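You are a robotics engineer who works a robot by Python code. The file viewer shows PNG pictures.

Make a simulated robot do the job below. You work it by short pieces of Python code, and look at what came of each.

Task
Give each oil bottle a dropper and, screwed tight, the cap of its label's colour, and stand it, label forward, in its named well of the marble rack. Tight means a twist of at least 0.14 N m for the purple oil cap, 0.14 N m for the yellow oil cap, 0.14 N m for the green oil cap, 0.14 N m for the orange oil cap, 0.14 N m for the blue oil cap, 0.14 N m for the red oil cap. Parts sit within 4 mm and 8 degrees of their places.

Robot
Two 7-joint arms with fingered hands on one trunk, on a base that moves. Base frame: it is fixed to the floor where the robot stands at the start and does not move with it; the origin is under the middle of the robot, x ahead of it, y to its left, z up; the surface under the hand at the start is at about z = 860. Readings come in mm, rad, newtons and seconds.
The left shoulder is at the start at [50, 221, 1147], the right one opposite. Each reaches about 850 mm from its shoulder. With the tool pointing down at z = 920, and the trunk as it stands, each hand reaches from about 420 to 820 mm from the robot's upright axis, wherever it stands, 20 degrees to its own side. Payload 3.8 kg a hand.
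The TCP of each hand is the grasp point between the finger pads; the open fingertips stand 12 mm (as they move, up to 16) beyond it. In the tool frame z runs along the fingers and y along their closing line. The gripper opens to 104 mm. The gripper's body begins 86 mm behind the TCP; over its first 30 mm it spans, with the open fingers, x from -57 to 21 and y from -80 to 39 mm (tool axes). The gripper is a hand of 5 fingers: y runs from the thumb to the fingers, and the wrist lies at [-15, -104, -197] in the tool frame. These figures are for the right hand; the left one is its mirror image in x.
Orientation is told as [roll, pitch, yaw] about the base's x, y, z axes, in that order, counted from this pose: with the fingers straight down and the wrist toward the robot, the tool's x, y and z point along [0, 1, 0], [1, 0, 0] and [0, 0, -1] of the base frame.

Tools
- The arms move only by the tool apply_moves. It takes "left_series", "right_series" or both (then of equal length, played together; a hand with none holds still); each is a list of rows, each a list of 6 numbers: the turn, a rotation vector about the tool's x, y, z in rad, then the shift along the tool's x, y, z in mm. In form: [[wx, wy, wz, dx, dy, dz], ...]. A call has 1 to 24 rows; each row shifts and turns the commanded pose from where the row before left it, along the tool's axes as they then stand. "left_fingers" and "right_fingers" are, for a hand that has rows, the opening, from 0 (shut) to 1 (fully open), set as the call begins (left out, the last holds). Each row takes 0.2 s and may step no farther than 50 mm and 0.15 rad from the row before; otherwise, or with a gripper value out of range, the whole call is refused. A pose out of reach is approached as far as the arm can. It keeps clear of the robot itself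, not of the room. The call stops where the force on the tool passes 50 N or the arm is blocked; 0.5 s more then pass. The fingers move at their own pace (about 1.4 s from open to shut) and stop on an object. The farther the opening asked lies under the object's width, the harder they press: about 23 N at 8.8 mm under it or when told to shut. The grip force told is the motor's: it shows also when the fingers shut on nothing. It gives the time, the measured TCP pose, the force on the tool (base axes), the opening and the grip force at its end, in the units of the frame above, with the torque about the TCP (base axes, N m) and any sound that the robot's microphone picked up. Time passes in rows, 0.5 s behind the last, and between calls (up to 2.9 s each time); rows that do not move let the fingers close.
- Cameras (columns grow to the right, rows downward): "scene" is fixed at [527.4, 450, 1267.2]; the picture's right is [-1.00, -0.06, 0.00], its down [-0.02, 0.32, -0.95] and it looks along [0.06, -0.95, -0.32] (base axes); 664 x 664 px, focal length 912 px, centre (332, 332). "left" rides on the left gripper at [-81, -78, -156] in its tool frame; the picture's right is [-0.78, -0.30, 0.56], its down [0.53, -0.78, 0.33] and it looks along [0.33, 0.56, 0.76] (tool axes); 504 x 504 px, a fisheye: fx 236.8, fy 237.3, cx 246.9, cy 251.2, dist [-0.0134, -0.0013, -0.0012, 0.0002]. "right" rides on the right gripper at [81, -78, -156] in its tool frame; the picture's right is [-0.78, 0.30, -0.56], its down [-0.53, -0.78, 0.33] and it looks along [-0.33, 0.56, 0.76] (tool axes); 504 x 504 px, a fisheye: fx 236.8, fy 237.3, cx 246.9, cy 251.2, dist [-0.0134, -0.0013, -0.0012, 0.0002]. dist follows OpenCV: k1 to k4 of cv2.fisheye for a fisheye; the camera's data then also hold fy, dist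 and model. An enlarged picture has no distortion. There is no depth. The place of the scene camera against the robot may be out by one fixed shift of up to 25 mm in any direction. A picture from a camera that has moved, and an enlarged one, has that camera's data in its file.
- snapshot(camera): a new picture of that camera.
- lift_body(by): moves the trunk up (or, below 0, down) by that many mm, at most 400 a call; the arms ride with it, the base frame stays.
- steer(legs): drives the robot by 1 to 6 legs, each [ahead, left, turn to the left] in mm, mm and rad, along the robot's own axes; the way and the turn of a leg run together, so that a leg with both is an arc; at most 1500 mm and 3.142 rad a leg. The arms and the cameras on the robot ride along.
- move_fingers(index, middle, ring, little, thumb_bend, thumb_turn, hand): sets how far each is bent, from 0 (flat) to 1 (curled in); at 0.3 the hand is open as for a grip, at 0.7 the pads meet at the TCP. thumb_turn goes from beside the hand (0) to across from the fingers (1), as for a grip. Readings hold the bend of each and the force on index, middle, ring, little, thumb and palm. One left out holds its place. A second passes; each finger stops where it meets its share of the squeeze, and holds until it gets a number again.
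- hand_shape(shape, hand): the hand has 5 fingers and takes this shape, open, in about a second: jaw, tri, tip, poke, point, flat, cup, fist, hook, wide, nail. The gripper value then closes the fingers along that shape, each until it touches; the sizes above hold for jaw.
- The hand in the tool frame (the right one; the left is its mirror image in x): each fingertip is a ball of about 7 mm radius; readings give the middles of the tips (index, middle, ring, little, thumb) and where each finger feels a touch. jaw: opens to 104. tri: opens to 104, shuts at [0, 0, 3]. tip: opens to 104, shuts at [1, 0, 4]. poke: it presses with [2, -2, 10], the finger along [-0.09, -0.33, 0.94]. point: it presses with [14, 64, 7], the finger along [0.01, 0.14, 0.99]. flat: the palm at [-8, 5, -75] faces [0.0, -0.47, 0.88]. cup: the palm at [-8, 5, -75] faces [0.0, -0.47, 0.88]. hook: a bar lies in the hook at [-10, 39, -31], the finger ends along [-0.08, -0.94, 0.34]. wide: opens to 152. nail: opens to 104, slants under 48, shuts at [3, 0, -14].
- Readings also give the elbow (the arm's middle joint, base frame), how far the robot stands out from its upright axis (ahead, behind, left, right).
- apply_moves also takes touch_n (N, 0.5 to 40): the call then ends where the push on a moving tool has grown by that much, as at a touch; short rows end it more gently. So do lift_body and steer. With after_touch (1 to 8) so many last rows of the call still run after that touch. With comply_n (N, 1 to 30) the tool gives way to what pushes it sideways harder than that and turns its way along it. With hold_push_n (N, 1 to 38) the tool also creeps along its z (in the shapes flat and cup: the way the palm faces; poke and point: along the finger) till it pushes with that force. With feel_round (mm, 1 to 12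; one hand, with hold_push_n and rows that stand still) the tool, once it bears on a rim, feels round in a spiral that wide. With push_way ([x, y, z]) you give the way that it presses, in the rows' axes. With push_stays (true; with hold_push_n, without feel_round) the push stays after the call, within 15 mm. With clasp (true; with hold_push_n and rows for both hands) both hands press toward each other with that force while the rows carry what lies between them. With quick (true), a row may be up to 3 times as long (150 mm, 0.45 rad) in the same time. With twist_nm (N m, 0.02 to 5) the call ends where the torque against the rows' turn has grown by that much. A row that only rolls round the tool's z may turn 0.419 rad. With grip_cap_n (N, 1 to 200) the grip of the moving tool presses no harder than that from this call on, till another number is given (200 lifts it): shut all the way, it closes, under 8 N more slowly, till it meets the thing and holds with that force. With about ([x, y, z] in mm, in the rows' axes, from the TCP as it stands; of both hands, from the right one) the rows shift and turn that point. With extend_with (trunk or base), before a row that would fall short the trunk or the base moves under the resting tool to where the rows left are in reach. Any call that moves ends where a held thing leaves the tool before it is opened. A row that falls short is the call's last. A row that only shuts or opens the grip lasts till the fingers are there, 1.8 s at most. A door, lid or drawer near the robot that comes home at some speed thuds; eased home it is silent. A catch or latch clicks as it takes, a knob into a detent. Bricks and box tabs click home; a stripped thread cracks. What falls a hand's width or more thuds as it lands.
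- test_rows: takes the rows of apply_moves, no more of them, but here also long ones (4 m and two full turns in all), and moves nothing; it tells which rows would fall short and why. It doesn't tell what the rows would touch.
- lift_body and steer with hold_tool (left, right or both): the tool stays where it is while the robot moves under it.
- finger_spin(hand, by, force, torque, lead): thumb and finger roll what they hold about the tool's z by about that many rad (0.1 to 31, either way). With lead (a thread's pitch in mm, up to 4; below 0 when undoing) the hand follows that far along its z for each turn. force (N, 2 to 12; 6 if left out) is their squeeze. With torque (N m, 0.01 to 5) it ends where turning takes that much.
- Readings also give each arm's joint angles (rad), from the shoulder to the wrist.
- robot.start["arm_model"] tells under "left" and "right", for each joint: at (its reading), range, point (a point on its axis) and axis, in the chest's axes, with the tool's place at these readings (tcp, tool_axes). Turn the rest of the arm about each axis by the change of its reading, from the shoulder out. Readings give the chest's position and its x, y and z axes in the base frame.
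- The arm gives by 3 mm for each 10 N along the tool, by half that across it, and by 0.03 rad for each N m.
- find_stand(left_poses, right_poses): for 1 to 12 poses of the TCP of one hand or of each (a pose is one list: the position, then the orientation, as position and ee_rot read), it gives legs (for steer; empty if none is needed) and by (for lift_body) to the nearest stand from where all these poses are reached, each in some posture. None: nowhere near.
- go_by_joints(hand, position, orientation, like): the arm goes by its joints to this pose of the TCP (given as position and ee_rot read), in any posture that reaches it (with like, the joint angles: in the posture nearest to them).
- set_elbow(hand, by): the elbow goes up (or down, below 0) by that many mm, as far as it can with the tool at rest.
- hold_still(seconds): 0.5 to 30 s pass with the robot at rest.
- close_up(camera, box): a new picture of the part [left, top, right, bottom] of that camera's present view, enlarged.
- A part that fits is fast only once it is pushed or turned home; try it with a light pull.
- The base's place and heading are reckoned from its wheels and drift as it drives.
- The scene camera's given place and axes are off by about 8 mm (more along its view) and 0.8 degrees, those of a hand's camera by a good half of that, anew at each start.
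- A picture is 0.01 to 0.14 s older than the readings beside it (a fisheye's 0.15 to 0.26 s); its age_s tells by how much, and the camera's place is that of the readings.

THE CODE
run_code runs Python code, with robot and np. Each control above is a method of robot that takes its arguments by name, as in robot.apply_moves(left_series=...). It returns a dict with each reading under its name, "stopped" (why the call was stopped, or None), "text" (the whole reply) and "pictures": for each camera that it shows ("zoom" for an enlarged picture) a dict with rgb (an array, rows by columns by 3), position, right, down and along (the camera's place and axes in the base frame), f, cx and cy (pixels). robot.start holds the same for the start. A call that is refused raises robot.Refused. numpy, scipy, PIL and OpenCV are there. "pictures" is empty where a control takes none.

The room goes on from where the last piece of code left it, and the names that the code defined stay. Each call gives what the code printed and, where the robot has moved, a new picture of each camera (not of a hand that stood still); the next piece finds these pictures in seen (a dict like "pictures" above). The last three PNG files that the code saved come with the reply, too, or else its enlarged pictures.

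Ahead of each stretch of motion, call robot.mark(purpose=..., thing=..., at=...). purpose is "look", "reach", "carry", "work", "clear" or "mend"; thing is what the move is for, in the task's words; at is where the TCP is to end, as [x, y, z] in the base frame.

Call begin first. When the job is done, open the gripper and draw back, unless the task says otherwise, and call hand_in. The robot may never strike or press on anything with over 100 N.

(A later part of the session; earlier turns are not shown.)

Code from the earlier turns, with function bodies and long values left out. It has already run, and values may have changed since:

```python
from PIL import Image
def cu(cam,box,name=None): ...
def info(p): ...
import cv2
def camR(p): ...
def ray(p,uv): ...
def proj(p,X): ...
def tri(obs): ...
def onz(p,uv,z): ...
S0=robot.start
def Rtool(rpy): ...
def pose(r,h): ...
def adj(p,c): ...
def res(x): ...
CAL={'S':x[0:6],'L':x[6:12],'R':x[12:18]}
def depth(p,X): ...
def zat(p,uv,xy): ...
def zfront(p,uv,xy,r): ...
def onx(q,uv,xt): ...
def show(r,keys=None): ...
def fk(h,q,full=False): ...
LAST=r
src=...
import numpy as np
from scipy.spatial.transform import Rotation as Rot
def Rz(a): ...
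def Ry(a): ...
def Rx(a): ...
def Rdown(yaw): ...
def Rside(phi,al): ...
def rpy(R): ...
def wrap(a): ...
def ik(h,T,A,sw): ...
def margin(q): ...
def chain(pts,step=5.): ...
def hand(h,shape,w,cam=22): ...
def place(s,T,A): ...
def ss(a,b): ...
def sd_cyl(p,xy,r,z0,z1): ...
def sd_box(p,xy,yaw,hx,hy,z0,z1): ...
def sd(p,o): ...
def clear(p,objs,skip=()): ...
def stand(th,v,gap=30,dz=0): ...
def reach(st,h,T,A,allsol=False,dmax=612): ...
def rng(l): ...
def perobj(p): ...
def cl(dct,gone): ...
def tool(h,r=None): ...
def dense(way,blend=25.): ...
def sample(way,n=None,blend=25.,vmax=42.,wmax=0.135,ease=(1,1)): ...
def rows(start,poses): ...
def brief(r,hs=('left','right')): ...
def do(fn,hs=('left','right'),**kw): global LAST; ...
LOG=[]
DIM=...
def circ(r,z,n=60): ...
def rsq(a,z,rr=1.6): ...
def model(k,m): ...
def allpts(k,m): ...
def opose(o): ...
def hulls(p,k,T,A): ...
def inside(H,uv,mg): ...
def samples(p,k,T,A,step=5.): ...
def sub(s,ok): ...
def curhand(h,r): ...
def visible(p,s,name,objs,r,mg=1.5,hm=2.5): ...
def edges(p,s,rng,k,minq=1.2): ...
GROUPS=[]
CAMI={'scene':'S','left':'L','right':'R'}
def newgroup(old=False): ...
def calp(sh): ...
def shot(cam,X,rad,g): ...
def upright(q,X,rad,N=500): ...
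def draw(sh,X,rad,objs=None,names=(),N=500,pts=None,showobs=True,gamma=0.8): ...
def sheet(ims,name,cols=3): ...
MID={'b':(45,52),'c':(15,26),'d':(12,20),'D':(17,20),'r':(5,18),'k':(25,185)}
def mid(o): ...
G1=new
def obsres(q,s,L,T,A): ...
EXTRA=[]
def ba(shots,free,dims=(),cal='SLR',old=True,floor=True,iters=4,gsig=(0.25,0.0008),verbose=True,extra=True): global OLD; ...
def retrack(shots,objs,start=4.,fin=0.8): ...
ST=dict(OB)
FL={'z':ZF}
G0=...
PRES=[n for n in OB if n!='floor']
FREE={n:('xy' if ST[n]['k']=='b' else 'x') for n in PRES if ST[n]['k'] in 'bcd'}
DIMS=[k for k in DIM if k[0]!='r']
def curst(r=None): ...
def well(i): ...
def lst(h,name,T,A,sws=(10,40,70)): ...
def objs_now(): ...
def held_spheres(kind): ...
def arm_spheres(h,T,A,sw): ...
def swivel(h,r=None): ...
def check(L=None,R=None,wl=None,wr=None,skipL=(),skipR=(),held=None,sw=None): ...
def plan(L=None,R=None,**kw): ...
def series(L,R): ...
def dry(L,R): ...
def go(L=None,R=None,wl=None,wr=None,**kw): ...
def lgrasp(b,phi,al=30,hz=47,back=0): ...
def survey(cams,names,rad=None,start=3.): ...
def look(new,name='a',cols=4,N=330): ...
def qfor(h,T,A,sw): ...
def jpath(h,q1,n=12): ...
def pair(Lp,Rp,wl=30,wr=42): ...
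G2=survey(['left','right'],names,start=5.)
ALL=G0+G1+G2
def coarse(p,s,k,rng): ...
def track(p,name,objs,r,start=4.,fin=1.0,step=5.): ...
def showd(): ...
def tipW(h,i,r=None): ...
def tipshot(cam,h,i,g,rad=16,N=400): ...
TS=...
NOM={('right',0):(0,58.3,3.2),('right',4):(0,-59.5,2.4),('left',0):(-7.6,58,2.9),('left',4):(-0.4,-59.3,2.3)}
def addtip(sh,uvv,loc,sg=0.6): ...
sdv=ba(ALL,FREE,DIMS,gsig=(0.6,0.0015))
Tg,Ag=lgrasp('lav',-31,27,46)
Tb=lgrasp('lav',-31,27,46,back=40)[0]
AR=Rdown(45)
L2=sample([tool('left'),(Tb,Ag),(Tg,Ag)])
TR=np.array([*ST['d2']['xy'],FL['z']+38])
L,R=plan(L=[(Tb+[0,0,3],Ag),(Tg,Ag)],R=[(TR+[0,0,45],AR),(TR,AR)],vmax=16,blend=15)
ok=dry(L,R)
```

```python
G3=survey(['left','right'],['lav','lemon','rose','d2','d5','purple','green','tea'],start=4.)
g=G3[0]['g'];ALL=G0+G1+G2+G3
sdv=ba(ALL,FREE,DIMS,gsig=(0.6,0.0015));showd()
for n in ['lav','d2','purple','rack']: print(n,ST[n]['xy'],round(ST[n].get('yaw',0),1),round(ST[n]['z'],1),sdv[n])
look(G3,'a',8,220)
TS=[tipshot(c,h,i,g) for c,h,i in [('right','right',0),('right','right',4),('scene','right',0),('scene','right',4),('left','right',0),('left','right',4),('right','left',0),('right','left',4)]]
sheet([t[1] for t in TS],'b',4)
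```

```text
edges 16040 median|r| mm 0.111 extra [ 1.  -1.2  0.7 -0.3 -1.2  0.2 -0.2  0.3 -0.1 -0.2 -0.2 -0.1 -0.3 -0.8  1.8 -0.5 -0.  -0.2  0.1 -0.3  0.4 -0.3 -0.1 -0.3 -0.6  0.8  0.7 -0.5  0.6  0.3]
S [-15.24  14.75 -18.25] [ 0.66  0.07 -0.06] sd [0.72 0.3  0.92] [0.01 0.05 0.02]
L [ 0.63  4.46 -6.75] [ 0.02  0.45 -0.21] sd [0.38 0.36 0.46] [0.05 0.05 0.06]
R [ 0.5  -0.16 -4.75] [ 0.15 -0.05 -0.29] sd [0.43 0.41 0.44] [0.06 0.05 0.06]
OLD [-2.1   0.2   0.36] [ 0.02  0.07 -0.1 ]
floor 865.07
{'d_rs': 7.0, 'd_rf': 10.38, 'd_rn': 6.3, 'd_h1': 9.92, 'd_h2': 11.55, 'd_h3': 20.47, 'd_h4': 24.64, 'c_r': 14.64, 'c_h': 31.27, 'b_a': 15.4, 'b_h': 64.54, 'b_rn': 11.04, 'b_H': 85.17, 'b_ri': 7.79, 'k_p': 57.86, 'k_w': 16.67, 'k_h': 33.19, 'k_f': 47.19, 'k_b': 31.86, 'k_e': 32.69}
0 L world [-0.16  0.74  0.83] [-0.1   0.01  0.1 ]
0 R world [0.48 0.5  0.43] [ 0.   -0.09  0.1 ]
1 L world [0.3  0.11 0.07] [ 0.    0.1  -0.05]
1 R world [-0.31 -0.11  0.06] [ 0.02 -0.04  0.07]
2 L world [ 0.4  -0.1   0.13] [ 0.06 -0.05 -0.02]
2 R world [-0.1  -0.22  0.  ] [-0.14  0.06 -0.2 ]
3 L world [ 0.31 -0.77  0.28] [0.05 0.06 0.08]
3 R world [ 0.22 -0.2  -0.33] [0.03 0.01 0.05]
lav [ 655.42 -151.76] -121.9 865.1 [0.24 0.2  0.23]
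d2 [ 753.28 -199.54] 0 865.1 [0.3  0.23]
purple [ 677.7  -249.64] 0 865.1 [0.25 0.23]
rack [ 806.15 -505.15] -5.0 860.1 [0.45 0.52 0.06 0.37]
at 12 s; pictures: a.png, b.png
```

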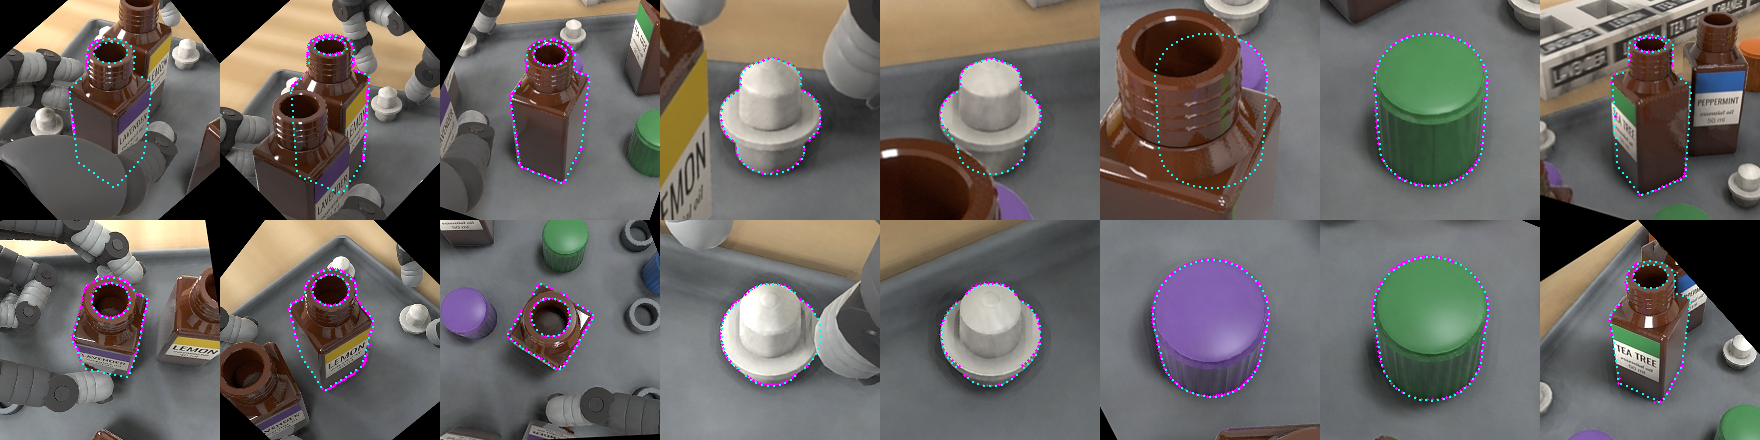

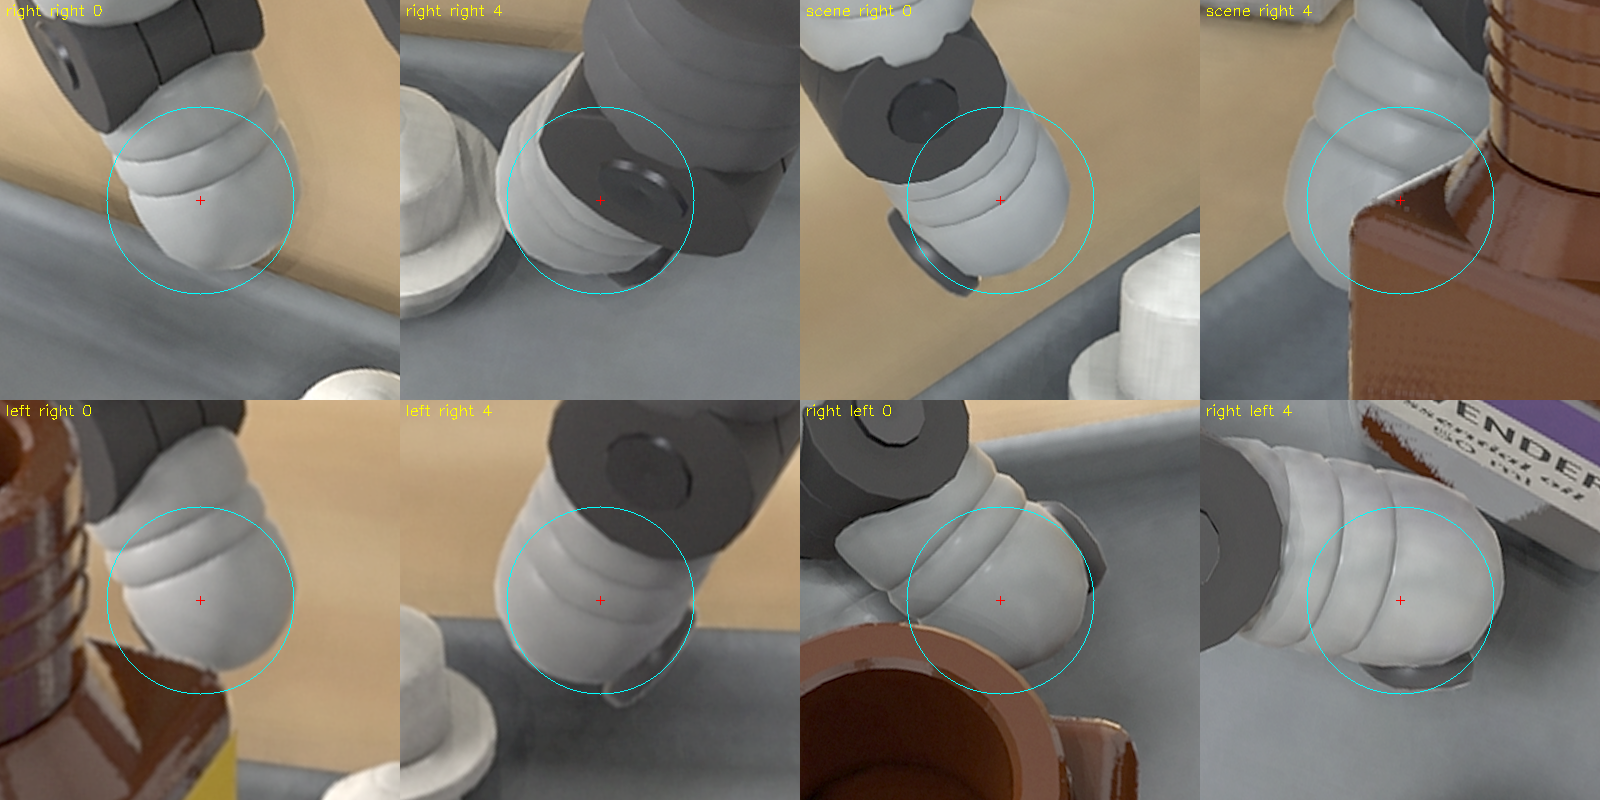

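```python
def triv(lst): return tri([(sh['v'],uv) for sh,uv in lst])
T,A=tool('right')
for lst_ in ([(TS[0][0],(214,185)),(TS[2][0],(186,192)),(TS[4][0],(210,187))],[(TS[1][0],(189,183)),(TS[3][0],(178,200)),(TS[5][0],(189,192))]):
    X,e=triv(lst_);print((X-T)@A,e)
print(LAST['right_fingertips'],LAST['right_bend'])
# the hand's outline against my sphere model
p=robot.snapshot(camera='scene')['pictures']['scene'];z=adj(cu('scene',[40,300,260,520]),CAL['S']);im=z['rgb'].copy()
for s in curhand('right',LAST)[::2]:
    u=proj(z,s[:3])[0];cv2.circle(im,tuple(u.round().astype(int).tolist()),int(s[3]*z['f']/depth(z,s[:3])),(0,255,255),1)
z2=adj(cu('scene',[170,390,450,664]),CAL['S']);im2=z2['rgb'].copy()
for s in curhand('left',LAST)[::2]:
    u=proj(z2,s[:3])[0];cv2.circle(im2,tuple(u.round().astype(int).tolist()),int(s[3]*z2['f']/depth(z2,s[:3])),(0,255,255),1)
sheet([im,cv2.resize(im2,(664,664))],'a',2)
```

```text
[-0.64 21.34  3.99] [0.0, 0.1, 0.1]
[ -1.08 -20.33   3.07] [0.1, 0.1, 0.2]
[[1.1, 20.9, 4.1], [-8.8, -4.2, -47.9], [-25.0, -7.4, -56.5], [-36.9, -8.0, -61.8], [-0.3, -21.9, 3.0]] [0.59, 0.93, 0.95, 0.96, 0.59, 1.0]
at 12 s; pictures: a.png
```

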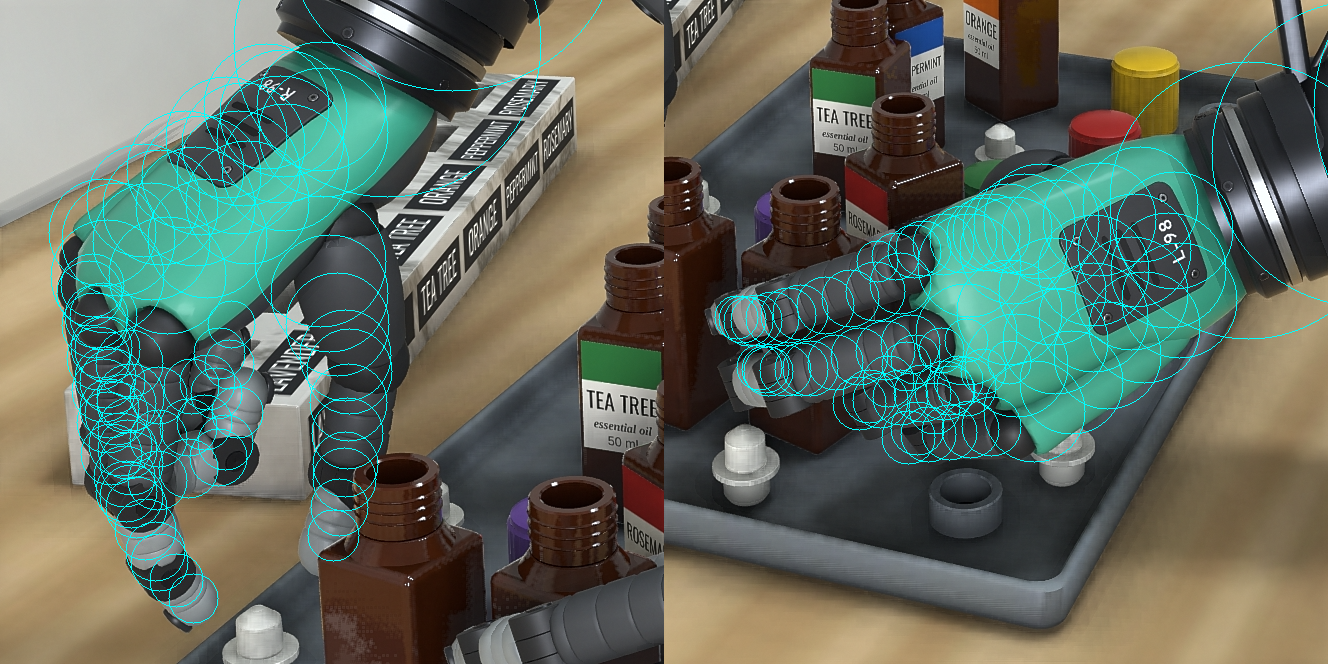

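```python
src=src.replace("(0,-L(19,49),L(-16,-19),9),(0,-L(28,39),L(-48,-51),12)","(0,-L(27,49),L(-14,-19),9),(0,-L(38,40),L(-46,-51),12)").replace("(xt,L(17,65),L(-10,-13),8),((xm+xt)/2,L(30,60),L(-33,-38),8.5)","(xt,L(20,66),L(-9,-13),8),((xm+xt)/2,L(34,62),L(-33,-38),8.5)")
exec(src)
PIN=np.array([-0.7,0.5,3.6])
def rgrasp(n,yaw,h,up=0):
    A=Rdown(yaw);return np.array([*ST[n]['xy'],ST[n]['z']+h+up])-A@PIN,A
def still(h,n): return [tool(h)]*n
Tt,At=rgrasp('d2',45,19.2);T,A=tool('right')
R=sample([tool('right'),(np.r_[Tt[:2],T[2]-5],At),(Tt,At)],n=5,blend=3,vmax=6)
robot.mark(purpose='reach',thing='dropper, while the left hand takes hold of the lavender oil bottle',at=Tt.round().tolist())
r=go(still('left',len(R)),R,wl=21);print(Tt)
```

```text
t 13.9 stopped: None
  left [653.0, -148.7, 912.5] rpy [-63.1   0.   58.5] F [-0.6, 0.4, -0.3] M [0.03, 0.0, 0.0] w 26.9 grip 16.5 [8.5, 9.1, 0.0, 0.1, 17.6, 0.0]
     q [0.908, 0.485, -1.346, 2.075, -0.354, -1.733, 2.738] elbow [409.2, 182.4, 956.5] tips [[-8.6, 19.9, 3.7], [8.8, 21.7, 3.1], [-0.2, -20.9, 1.4]]
  right [753.3, -199.1, 886.5] rpy [ 0.1  0.  45. ] F [0.4, -0.3, -0.7] M [0.02, 0.0, -0.03] w 28.6 grip 0.1 [0.0, 0.0, 0.0, 0.1, 0.0, 0.0]
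     q [1.23, 0.382, -1.0, 1.304, 1.122, -1.141, -0.147] elbow [416.5, -462.0, 1031.6] tips [[1.1, 20.9, 4.1], [-0.3, -21.9, 3.0]]
  > left_touch: [[-9.1, 16.3, 3.2], [9.1, 16.0, 2.8], -, -, [0.3, -15.6, 2.4]]
  > left joints allow a turn about the tool's z of: [3.665, -1.396]
  > right joints allow a turn about the tool's z of: [2.269, -0.873]
[ 752.44 -199.4   887.87]
at 14 s; pictures: scene, right, left
```

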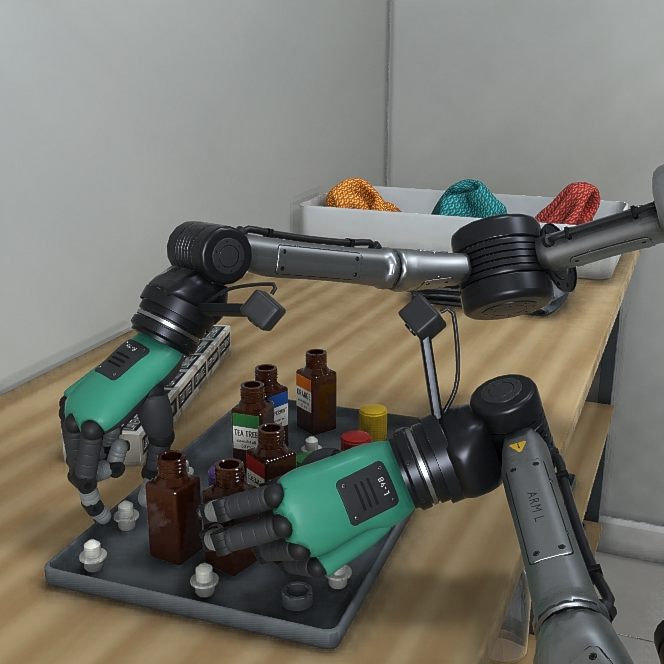

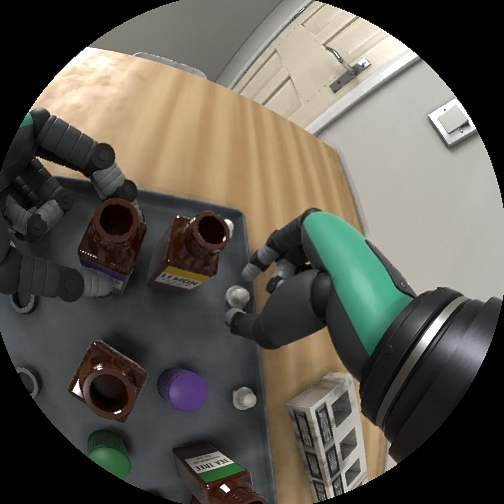

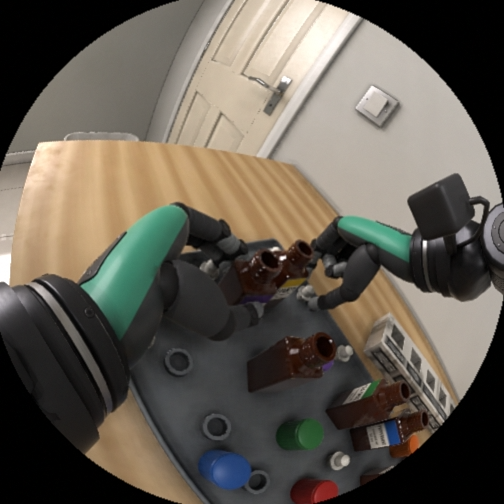

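```python
src7=r'''
CAMT={'L':np.array([-81,-78,-156.]),'R':np.array([81,-78,-156.])}
def truepose(h,g):
    G=GROUPS[g];T,A=tool(h,G['r']);c=CAMI[h]
    if c not in G['d'] or h not in G['cam']: return T,A
    p=G['cam'][h];a=adj(p,CAL[c]);b=adj(p,CAL[c]+G['d'][c]);Rr=camR(b)@camR(a).T
    return b['position']+Rr@(T-a['position']),Rr@A
TRUE={}
def locate(cams,names,free=None,start=3.5,gsig=(1.0,0.002),scene=()):
    new=survey(cams,names,start=start);g=GROUPS.__len__()-1
    for n in scene:
        sh=shot('scene',mid(ST[n]),MID[ST[n]['k']][1],g)
        if sh: sh['main']=n;retrack([sh],PRES,start,0.7);new.append(sh)
    kw=dict(cal='',old=False,floor=False,gsig=gsig,verbose=False,extra=False)
    ba(new,free or {},**kw);retrack(new,PRES,1.2,0.6);sdv=ba(new,free or {},**kw)
    for h in cams:
        T,A=truepose(h,g);TRUE[h]=(T,A,LAST['t']);T0,A0=tool(h)
        print(h,'true',T,'minus read',T-T0,np.degrees(Rot.from_matrix(A@A0.T).as_rotvec()),'n',[(s['main'],len(s['obs'][s['main']]['a'])) for s in new if s['c']==CAMI[h] and s['obs']])
    for n in free or {}:
        o=ST[n];print(n,o['xy'],'z',round(o['z'],2),'yaw',round(o.get('yaw',0),1),'tilt',np.degrees(o.get('tilt',[0,0])),'sd',sdv[n].round(3))
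    return new
def cur(h):
    if h in TRUE and TRUE[h][2]==LAST['t']: return TRUE[h][:2]
    return tool(h)
def series(L,R):
    kw={}
    if L: kw['left_series']=rows(cur('left'),L)
    if R: kw['right_series']=rows(cur('right'),R)
    return kw
def plan(L=None,R=None,n=None,**kw):
    n=max([n or 1]+[len(sample([cur(h)]+w,**kw)) for h,w in(('left',L),('right',R)) if w])
    return [sample([cur(h)]+w,n=n,**kw) if w else None for h,w in(('left',L),('right',R))]
def still(h,n): return [cur(h)]*n
def fork(n,new,**kw):
    o=dict(ST[n]);o['xy']=o['xy'].copy();o.pop('onfloor',None);o.update(kw)
    if 'tilt' in o: o['tilt']=np.array(o['tilt'],float)
    ST[new]=o;PRES[PRES.index(n)]=new;return o
'''
open('loc.py','w').write(src7);exec(src7)
fork('lav','lav1',tilt=np.zeros(2))
G4=locate(['left','right'],['lav1','lemon','rose','d2','d5','purple','green','tea'],free={'lav1':'xyzt'},scene=['lav1'])
print(ST['lav']['xy'],ST['lav']['yaw'],'want',Tt)
look(G4,'a',8,220)
g=G4[0]['g'];X=mid(ST['d2'])+[0,0,6]
sheet([draw(shot(c,X,32,g),X,32,N=500) for c in('right','left','scene')],'b')
```

```text
left true [ 653.01 -149.81  912.09] minus read [ 0.01 -1.11 -0.41] [0.08 0.03 0.1 ] n [('lav1', 34), ('lemon', 119), ('rose', 139), ('d2', 50), ('d5', 40), ('purple', 14), ('green', 100), ('tea', 57)]
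right true [ 753.57 -199.5   885.94] minus read [ 0.27 -0.4  -0.56] [0.   0.16 0.11] n [('lav1', 99), ('lemon', 144), ('rose', 124), ('d2', 70), ('d5', 69), ('purple', 136), ('green', 126), ('tea', 52)]
lav1 [ 655.54 -151.38] z 864.91 yaw -124.0 tilt [-0.49  0.01] sd [0.11 0.14 0.46 0.06 0.   0.  ]
[ 655.42 -151.76] -121.8912716437193 want [ 752.44 -199.4   887.87]
at 14 s; pictures: a.png, b.png
```

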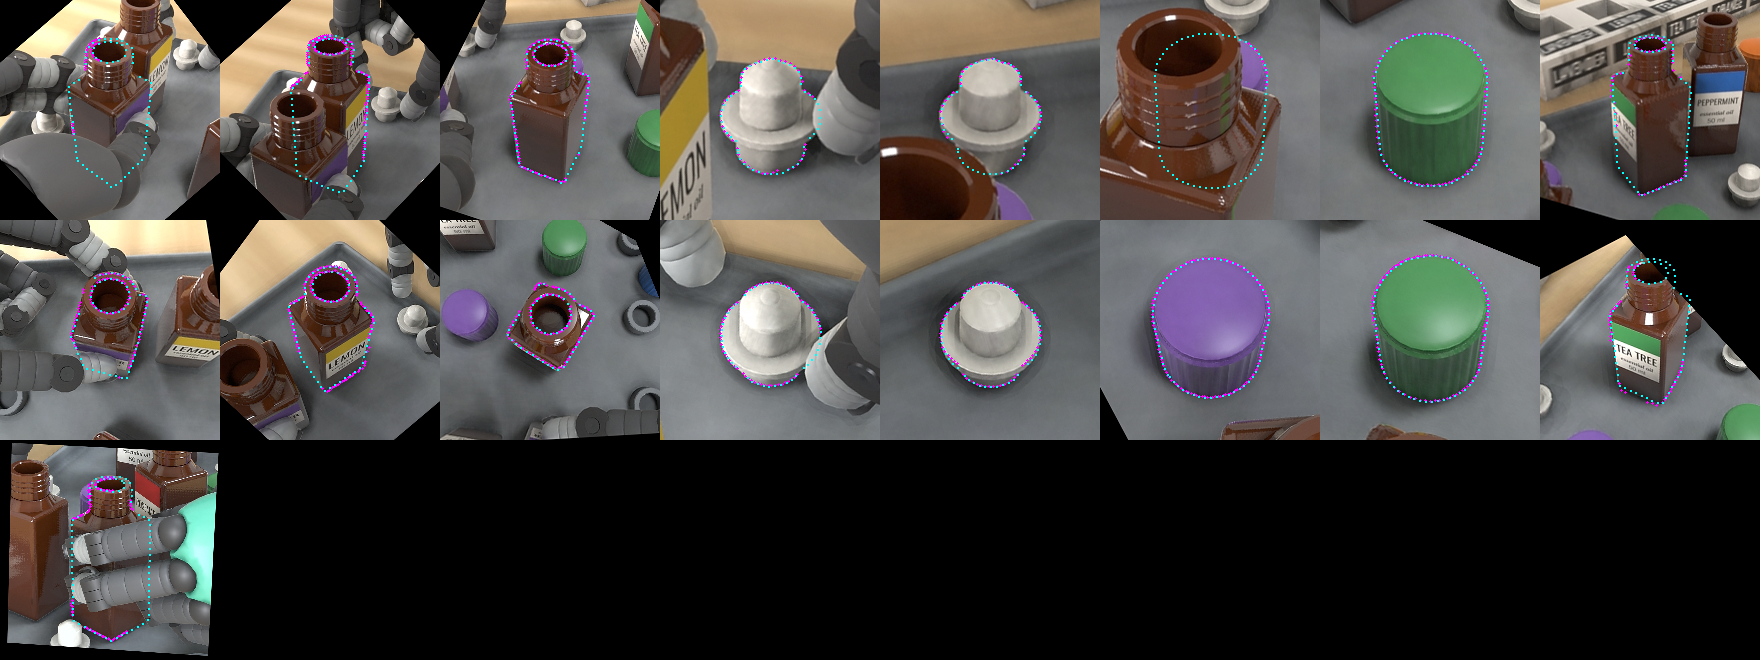

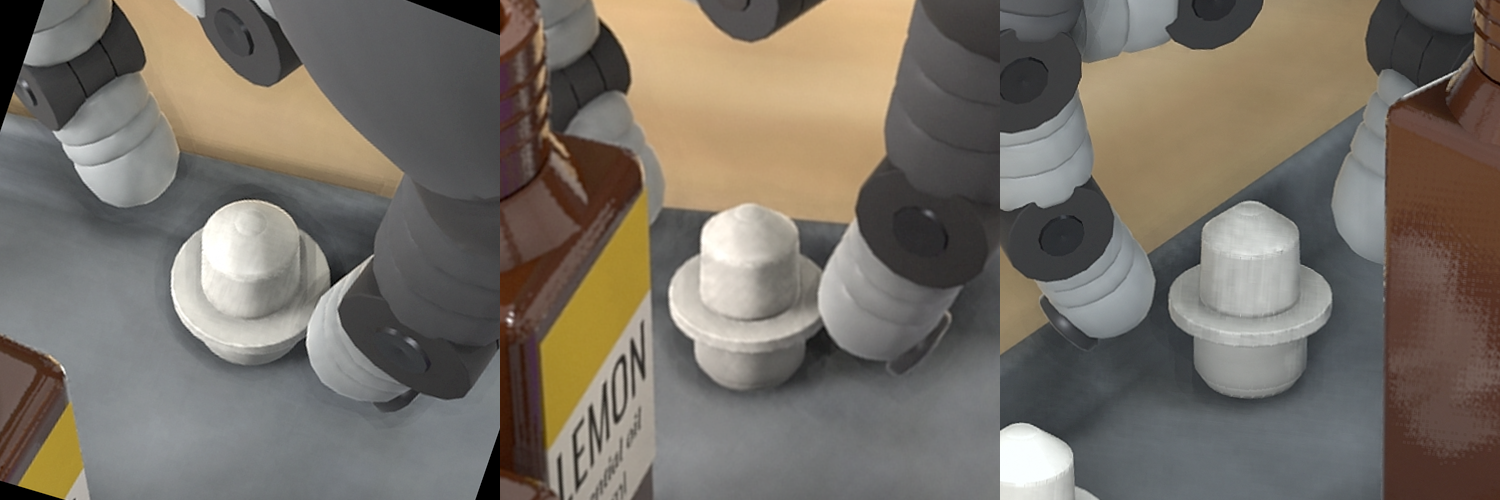

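```python
_,R=plan(R=[(Tt,At)],n=2)
r=go(None,R)
G5=locate(['right'],['lemon','rose','d2','d5','purple','green']);print(Tt)
```

```text
t 14.8 stopped: None
  right [751.7, -199.1, 890.7] rpy [ 0.1  0.  45. ] F [-0.5, 0.5, 0.1] M [0.01, -0.03, -0.02] w 28.6 grip 0.0 [0.0, 0.0, 0.0, 0.0, 0.1, 0.0]
     q [1.23, 0.387, -0.998, 1.318, 1.122, -1.147, -0.14] elbow [412.1, -458.9, 1030.0] tips [[1.1, 20.9, 4.1], [-0.3, -21.9, 3.0]]
  > left_touch: [[-8.7, 15.9, 3.5], [9.4, 15.7, 3.1], -, -, [0.2, -16.3, 2.8]]
  > right joints allow a turn about the tool's z of: [2.269, -0.873]
right true [ 752.25 -199.23  890.27] minus read [ 0.55 -0.13 -0.43] [0.12 0.06 0.09] n [('lemon', 145), ('rose', 121), ('d2', 68), ('d5', 68), ('purple', 136), ('green', 122)]
[ 752.44 -199.4   887.87]
at 15 s; pictures: scene, 211_zoom.png, 212_zoom.png, 213_zoom.png
```

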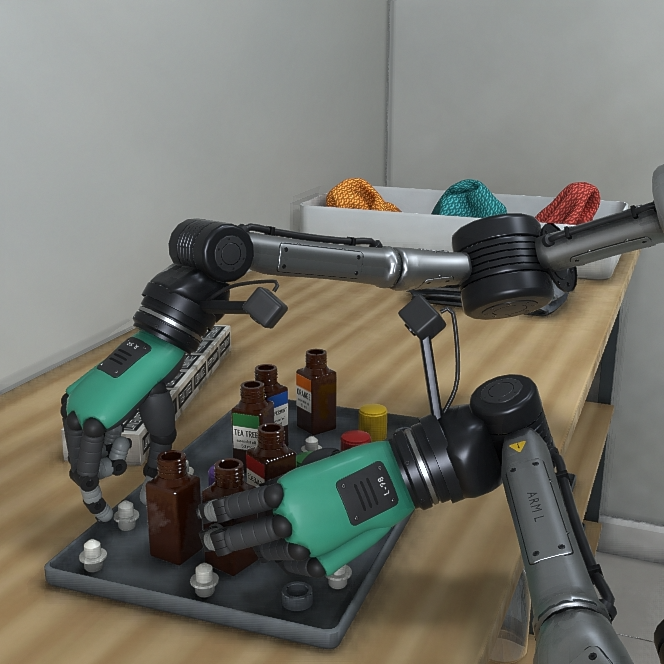

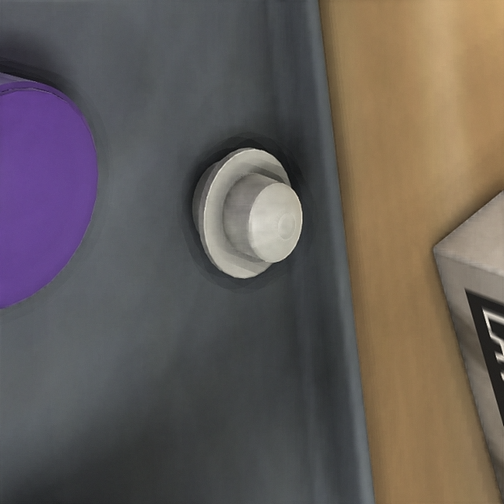

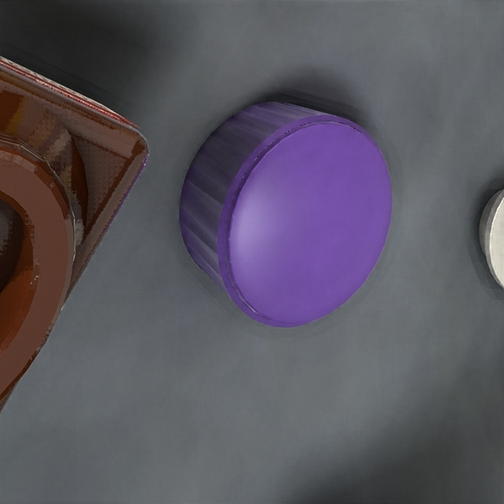

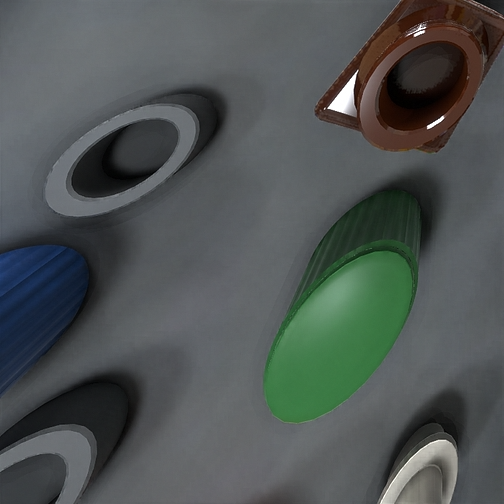

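```python
def cmdtrack(h,verbose=False):
    T=A=None
    for fn,kw,r in LOG:
        if fn=='go_by_joints' and kw['hand']==h: T=np.array(kw['position']);A=Rtool(kw['orientation'])
        elif fn=='apply_moves' and h+'_series' in kw and T is not None:
            for row in kw[h+'_series']: T=T+A@np.array(row[3:]);A=A@Rot.from_rotvec(row[:3]).as_matrix()
        if T is not None and verbose: print(fn,T,'read-cmd',np.array(r[h+'_position'])-T,'chest',r['chest position'],r['chest axes'][2],r['robot x, y, heading'],r[h+'_joint angles'])
    return T,A
cmdtrack('right',True);cmdtrack('left',True)
st=curst();T,A=fk('right',LAST['right_joint angles']);print(st['C']@T+st['c'])
Image.new('RGB',(8,8)).save('a.png')
```

```text
go_by_joints [ 743.65 -219.92 1000.  ] read-cmd [ 1.35  1.02 -0.4 ] chest [147.9, -129.9, 1152.1] [0.1409, -0.0119, 0.9899] [135.7, -126.4, -0.081] [1.389, 0.429, -0.923, 1.381, 1.216, -1.344, -0.099]
apply_moves [ 752.13 -200.55  903.55] read-cmd [-0.93  0.45 -0.85] chest [148.5, -128.7, 1153.5] [0.1402, -0.0119, 0.9901] [135.7, -126.4, -0.081] [1.251, 0.391, -0.993, 1.321, 1.133, -1.168, -0.134]
apply_moves [ 753.4  -199.86  888.72] read-cmd [-0.1   0.76 -2.22] chest [148.5, -128.6, 1153.6] [0.1402, -0.0118, 0.9901] [135.7, -126.4, -0.081] [1.23, 0.382, -1.0, 1.304, 1.122, -1.141, -0.147]
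apply_moves [ 752.26 -199.75  890.64] read-cmd [-0.56  0.65  0.06] chest [148.6, -128.6, 1153.6] [0.1403, -0.0118, 0.99] [135.7, -126.4, -0.081] [1.23, 0.387, -0.998, 1.318, 1.122, -1.147, -0.14]
go_by_joints [ 609.54 -116.34  996.13] read-cmd [-0.14  0.04 -0.63] chest [147.9, -130.0, 1152.0] [0.141, -0.012, 0.9899] [135.7, -126.4, -0.081] [1.381, 0.623, -1.581, 2.384, 0.045, -1.981, 2.951]
go_by_joints [ 609.54 -116.34  996.13] read-cmd [ 0.26  0.14 -0.43] chest [147.9, -129.9, 1152.1] [0.1409, -0.0119, 0.9899] [135.7, -126.4, -0.081] [1.381, 0.623, -1.58, 2.384, 0.047, -1.981, 2.95]
apply_moves [ 652.95 -150.45  912.9 ] read-cmd [ 0.25  0.05 -1.2 ] chest [148.5, -128.7, 1153.5] [0.1402, -0.0119, 0.9901] [135.7, -126.4, -0.081] [0.906, 0.485, -1.346, 2.075, -0.354, -1.735, 2.737]
apply_moves [ 652.95 -150.45  912.9 ] read-cmd [ 0.05  1.75 -0.4 ] chest [148.5, -128.6, 1153.6] [0.1402, -0.0118, 0.9901] [135.7, -126.4, -0.081] [0.908, 0.485, -1.346, 2.075, -0.354, -1.733, 2.738]
apply_moves [ 652.95 -150.45  912.9 ] read-cmd [ 0.15  1.65 -0.5 ] chest [148.6, -128.6, 1153.6] [0.1403, -0.0118, 0.99] [135.7, -126.4, -0.081] [0.908, 0.485, -1.346, 2.075, -0.354, -1.733, 2.738]
[ 751.07 -198.21  891.66]
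at 15 s; pictures: a.png
```

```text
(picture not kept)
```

```python
src8=r'''
CMD={h:cmdtrack(h) for h in ('left','right')}
def cur(h): return CMD[h]
def go(L=None,R=None,wl=None,wr=None,**kw):
    if wl is not None: kw['left_fingers']=wl/104
    if wr is not None: kw['right_fingers']=wr/104
    r=do('apply_moves',hs=[h for h,x in(('left',L),('right',R)) if x],**series(L,R),**kw)
    for h,x in(('left',L),('right',R)):
        if x:
            CMD[h]=tool(h) if (r['stopped'] or 'hold_push_n' in kw) else x[-1]
            print('   ',h,'read-aim',tool(h)[0]-x[-1][0])
    return r
def brief(r,hs=('left','right')):
    print('t',r.get('t'),'stopped:',r.get('stopped'))
    for h in hs:
        print(' ',h,r[h+'_position'],'rpy',np.degrees(r[h+'_ee_rot']).round(1),'F',r[h+'_force'],'M',r[h+'_wrist_torque'],'w',r[h+'_grip_width'],'grip',r[h+'_finger_force'],r[h+'_finger forces'])
        print('     q',r[h+'_joint angles'],'elbow',r[h+'_elbow'],'tips',[r[h+'_fingertips'][i] for i in ((0,1,4) if h=='left' else (0,4))])
    known=set(S0.keys())
    for l in r['text'].split('\n'):
        if l.split(':')[0] not in known and 'joints allow' not in l: print('  >',l)
'''
open('cmd.py','w').write(src8);exec(src8)
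_,R=plan(R=[(Tt+[0,0,0.1],At)],n=4)
r=go(None,R)
e=tool('right')[0]-Tt;print(e)
if -2.0<e[2]<0.9 and np.abs(e[:2]).max()<1.3:
    r=go(None,still('right',4),wr=0,grip_cap_n=10)
    g=newgroup();X=mid(ST['d2'])+[0,0,6]
    sheet([draw(shot(c,X,28,g),X,28,ST,['d2'],N=500) for c in('right','left','scene')],'a')
```

```text
t 15.9 stopped: None
  right [752.8, -199.4, 888.5] rpy [ 0.1  0.  45. ] F [0.0, -0.1, -0.1] M [0.02, 0.03, 0.02] w 28.6 grip 0.0 [0.0, 0.1, 0.0, 0.0, 0.0, 0.1]
     q [1.229, 0.386, -1.0, 1.311, 1.121, -1.141, -0.143] elbow [415.4, -462.5, 1029.6] tips [[1.1, 20.9, 4.1], [-0.3, -21.9, 3.0]]
  > left_touch: [[-8.9, 15.6, 3.0], [9.3, 15.7, 3.3], -, -, [-0.2, -16.4, 3.3]]
    right read-aim [ 0.36 -0.    0.53]
[ 0.36 -0.    0.63]
t 18.2 stopped: None
  right [752.8, -199.5, 888.5] rpy [ 0.1  0.  45. ] F [-0.2, -0.3, 0.3] M [0.01, -0.02, 0.01] w 9.6 grip 9.7 [8.1, 0.0, 0.0, 0.1, 8.0, 0.0]
     q [1.229, 0.386, -1.0, 1.311, 1.121, -1.141, -0.143] elbow [415.4, -462.5, 1029.6] tips [[0.5, 10.8, 3.9], [-0.1, -11.0, 2.1]]
  > left_mean force: [0.03, -0.17, 0.12]
  > left_touch: [[-9.1, 15.9, 2.7], [7.8, 15.4, 2.6], -, -, [-0.1, -16.1, 2.9]]
  > right_mean force: [-0.01, 0.03, 0.05]
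  > right_touch: [[0.4, 7.2, 4.3], -, -, -, [-1.6, -5.8, 2.7]]
    right read-aim [ 0.36 -0.1   0.53]
at 18 s; pictures: scene, right, a.png
```

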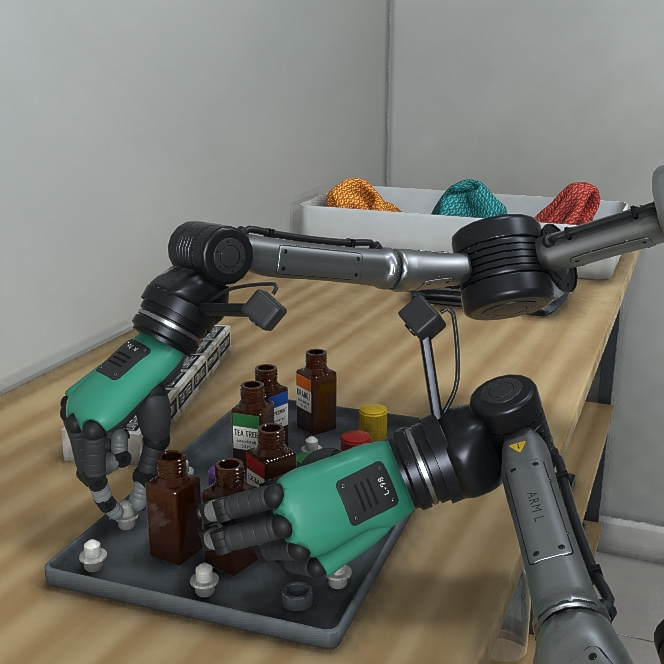

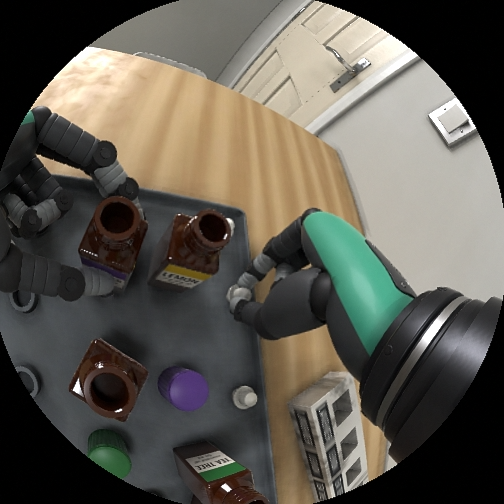

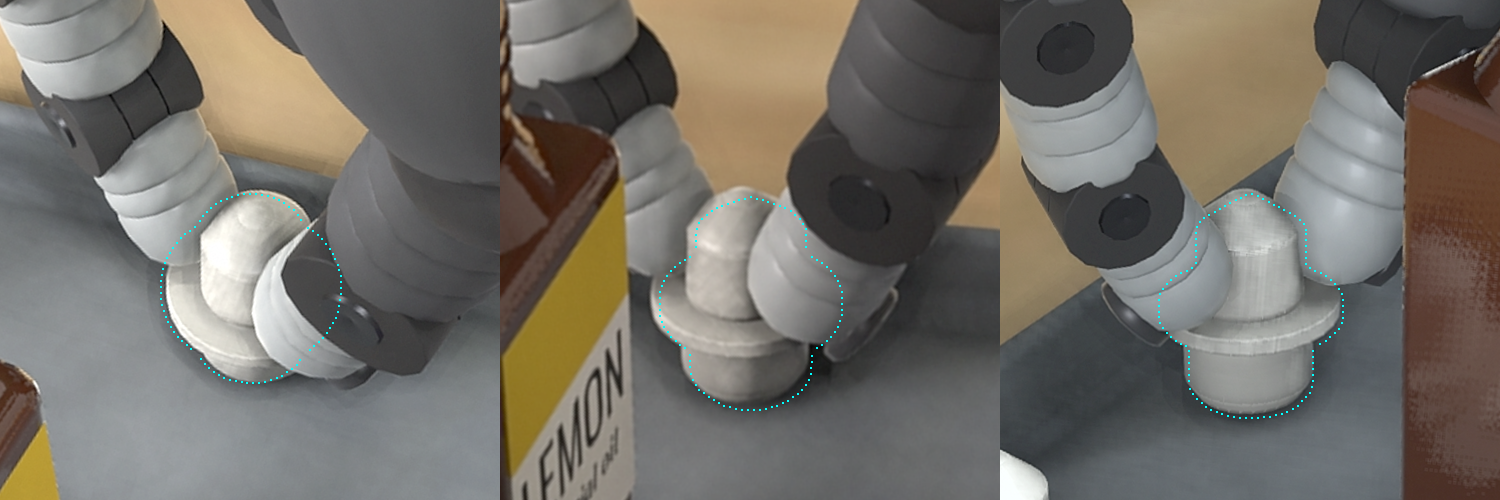

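```python
def mouth(n,h=None):
    T,A=opose(ST[n]);return T+A[:,2]*(DIM['b_H'] if h is None else h)
M=mouth('lav1');print(M)
T0,A0_=cur('right');A1=Rdown(50);Th=M+[0,0,7+19.2]-A1@PIN
_,R=plan(R=[(np.r_[T0[:2],Th[2]+16],A0_),(Th+[0,0,16],A1),(Th,A1)],blend=22,vmax=28)
fork('d2','D1',tilt=np.zeros(2));PRES.remove('D1')
print(len(R));check(None,R,held='d',skipR=['floor'])
if dry(None,R):
    robot.mark(purpose='carry',thing='dropper to the lavender oil bottle',at=Th.round().tolist())
    r=go(None,R)
```

```text
[ 655.55 -150.66  950.08]
10
right sw 60 clear [(34, 'lemon'), (34, 'lemon'), (36, 'lemon'), (42, 'lemon'), (43, 'lemon'), (28, 'lemon'), (25, 'lemon'), (25, 'lav1'), (18, 'lav1'), (9, 'lav1')] 
   joint margin [0.79, 0.79, 0.78, 0.74, 0.69, 0.66, 0.64, 0.62, 0.61, 0.63]
hand-hand [77, 77, 84, 96, 100, 80, 63, 54, 45, 38]
['every row is in reach']
t 20.9 stopped: None
  right [653.5, -149.5, 980.5] rpy [ 0.2  0.2 50.1] F [-0.8, 0.3, -0.7] M [0.02, -0.01, 0.03] w 9.5 grip 10.4 [8.0, 0.1, 0.1, 0.0, 8.0, 0.1]
     q [1.285, 0.45, -0.97, 1.735, 1.147, -1.368, 0.122] elbow [416.2, -480.2, 1049.9] tips [[0.5, 10.8, 3.9], [-0.1, -11.0, 2.1]]
  > left_touch: [[-8.3, 15.9, 3.2], [8.4, 16.2, 2.5], -, -, [-0.6, -15.9, 3.3]]
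  > right_touch: [[0.4, 6.7, 4.6], -, -, -, [-0.5, -6.3, 2.6]]
    right read-aim [-1.19  1.09  0.62]
at 21 s; pictures: scene, right
```

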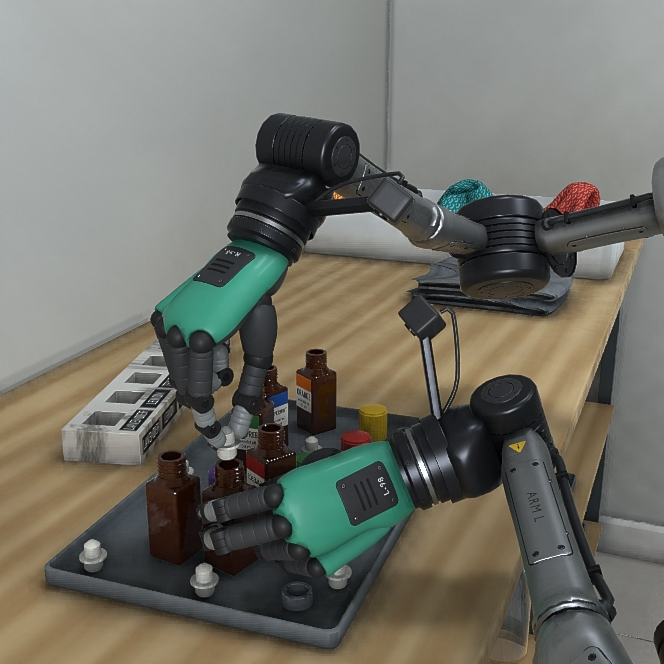

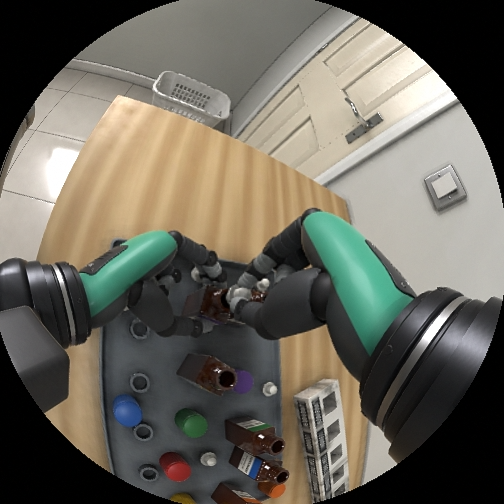

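```python
def inhand(name,kind,h):
    T,A=tool('right');X=T+A@PIN-[0,0,h]
    ST[name]=dict(k=kind,xy=X[:2].copy(),z=X[2],tilt=np.zeros(2))
    if name not in PRES: PRES.append(name)
def big(names,X,rad,g,name='a',cams=('right','left','scene'),shots=None,N=560):
    ims=[]
    for c in cams:
        sh=shot(c,X,rad,g)
        if sh is None: continue
        for s in shots or []:
            if s['c']==CAMI[c] and s['main'] in names and s['obs']:
                for n,ob in s['obs'].items():
                    K=lambda p:np.array([[p['f'],0,p['cx']],[0,p['f'],p['cy']],[0,0,1]])
                    sh['obs'][n]={'e':cv2.perspectiveTransform(ob['e'][None].astype(float),K(sh['p'])@np.linalg.inv(K(s['p'])))[0]}
        ims.append(draw(sh,X,rad,ST,names,N=N))
    sheet(ims,name,len(ims))
inhand('D1','d',19.2)
G6=locate(['left','right'],['D1','lav1','rose','d5','green','tea','blue'],free={'D1':'xzt'},scene=['D1','lav1'],start=3)
big(['D1','lav1'],M+[0,0,10],28,G6[0]['g'],shots=G6);print(M)
```

```text
left true [ 653.07 -149.57  912.28] minus read [-0.03 -0.87 -0.12] [0.08 0.07 0.07] n [('D1', 23), ('lav1', 28), ('rose', 133), ('d5', 39), ('green', 100), ('tea', 61), ('blue', 58)]
right true [ 653.9  -151.88  978.69] minus read [ 0.4  -2.38 -1.81] [-0.02  0.11  0.02] n [('D1', 31), ('lav1', 42), ('rose', 111), ('d5', 43), ('green', 78), ('tea', 109), ('blue', 75)]
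D1 [ 656.57 -150.21] z 957.13 yaw 0 tilt [-0.37  1.01] sd [0.09 0.1  0.07 0.01 0.01]
[ 655.55 -150.66  950.08]
at 21 s; pictures: a.png
```

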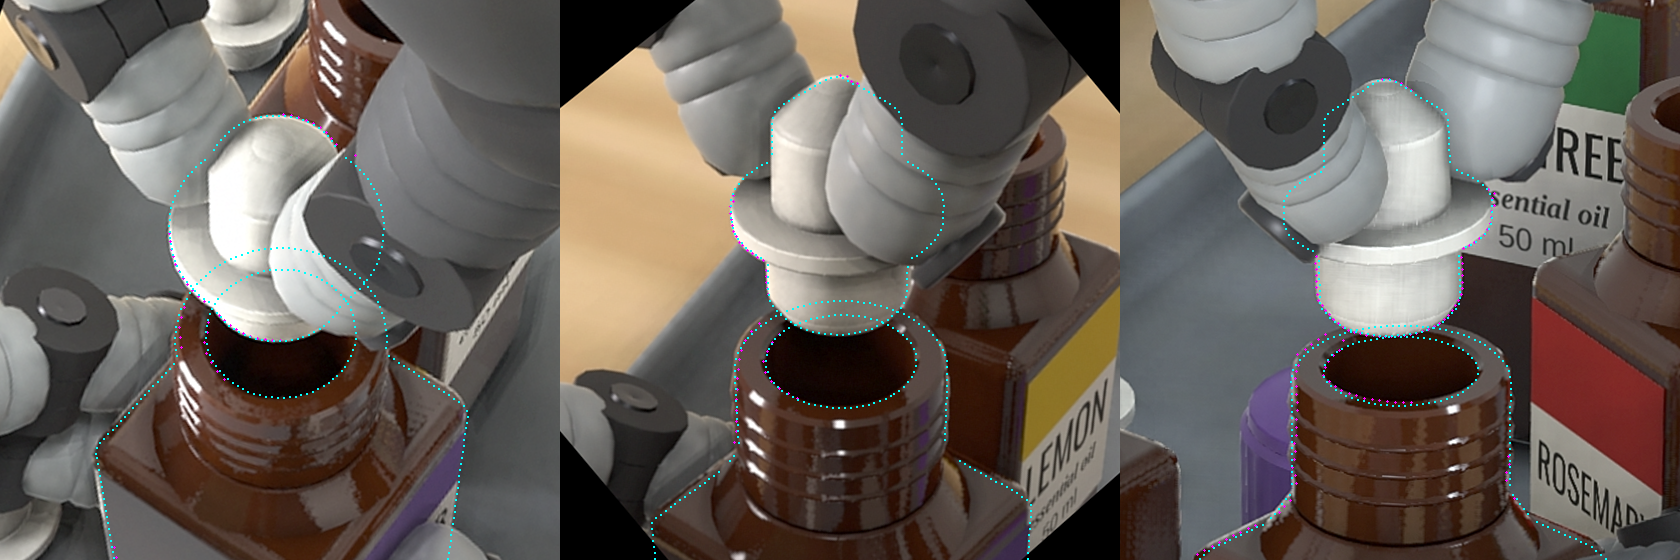

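```python
T0,A0_=cur('right');dxy=np.r_[M[:2]-ST['D1']['xy'],0];z_before=tool('right')[0][2]
R=[(T0+dxy+[0,0,-z],A0_) for z in (1,3.5,6,8.5,11,13,15,16.5,18,19)]
robot.mark(purpose='work',thing='press the dropper into the lavender oil bottle',at=R[-1][0].round().tolist())
r=go(None,R,touch_n=4);print('went down',z_before-tool('right')[0][2],r['left_force'])
g=newgroup();big([],M+[0,0,4],26,g)
```

```text
t 23.6 stopped: stopped in row 10 (right hand): the force on the tool changed by as much as was asked; the commanded pose now lies on the row's line, as far along as the tool got
  right [653.8, -149.6, 964.0] rpy [ 0.2  0.2 50.1] F [0.1, 0.1, 2.1] M [0.04, -0.01, -0.02] w 9.5 grip 10.4 [9.4, 0.0, 0.0, 0.0, 8.3, 0.0]
     q [1.251, 0.463, -0.981, 1.745, 1.126, -1.34, 0.117] elbow [409.3, -479.7, 1042.9] tips [[0.5, 10.8, 3.9], [-0.1, -11.0, 2.1]]
  > left_touch: [[-9.2, 15.7, 3.0], [9.0, 16.0, 3.2], -, -, [-1.3, -16.6, 2.0]]
  > right_touch: [[-0.7, 7.1, 3.3], -, -, -, [-0.6, -6.1, 2.8]]
  > heard: snap
  > stopped in row 10 (right hand): the force on the tool changed by as much as was asked; the commanded pose now lies on the row's line, as far along as the tool got
    right read-aim [0.13 1.44 3.12]
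went down 16.5 [0.9, -1.2, -0.6]
at 24 s; pictures: scene, right, a.png
```

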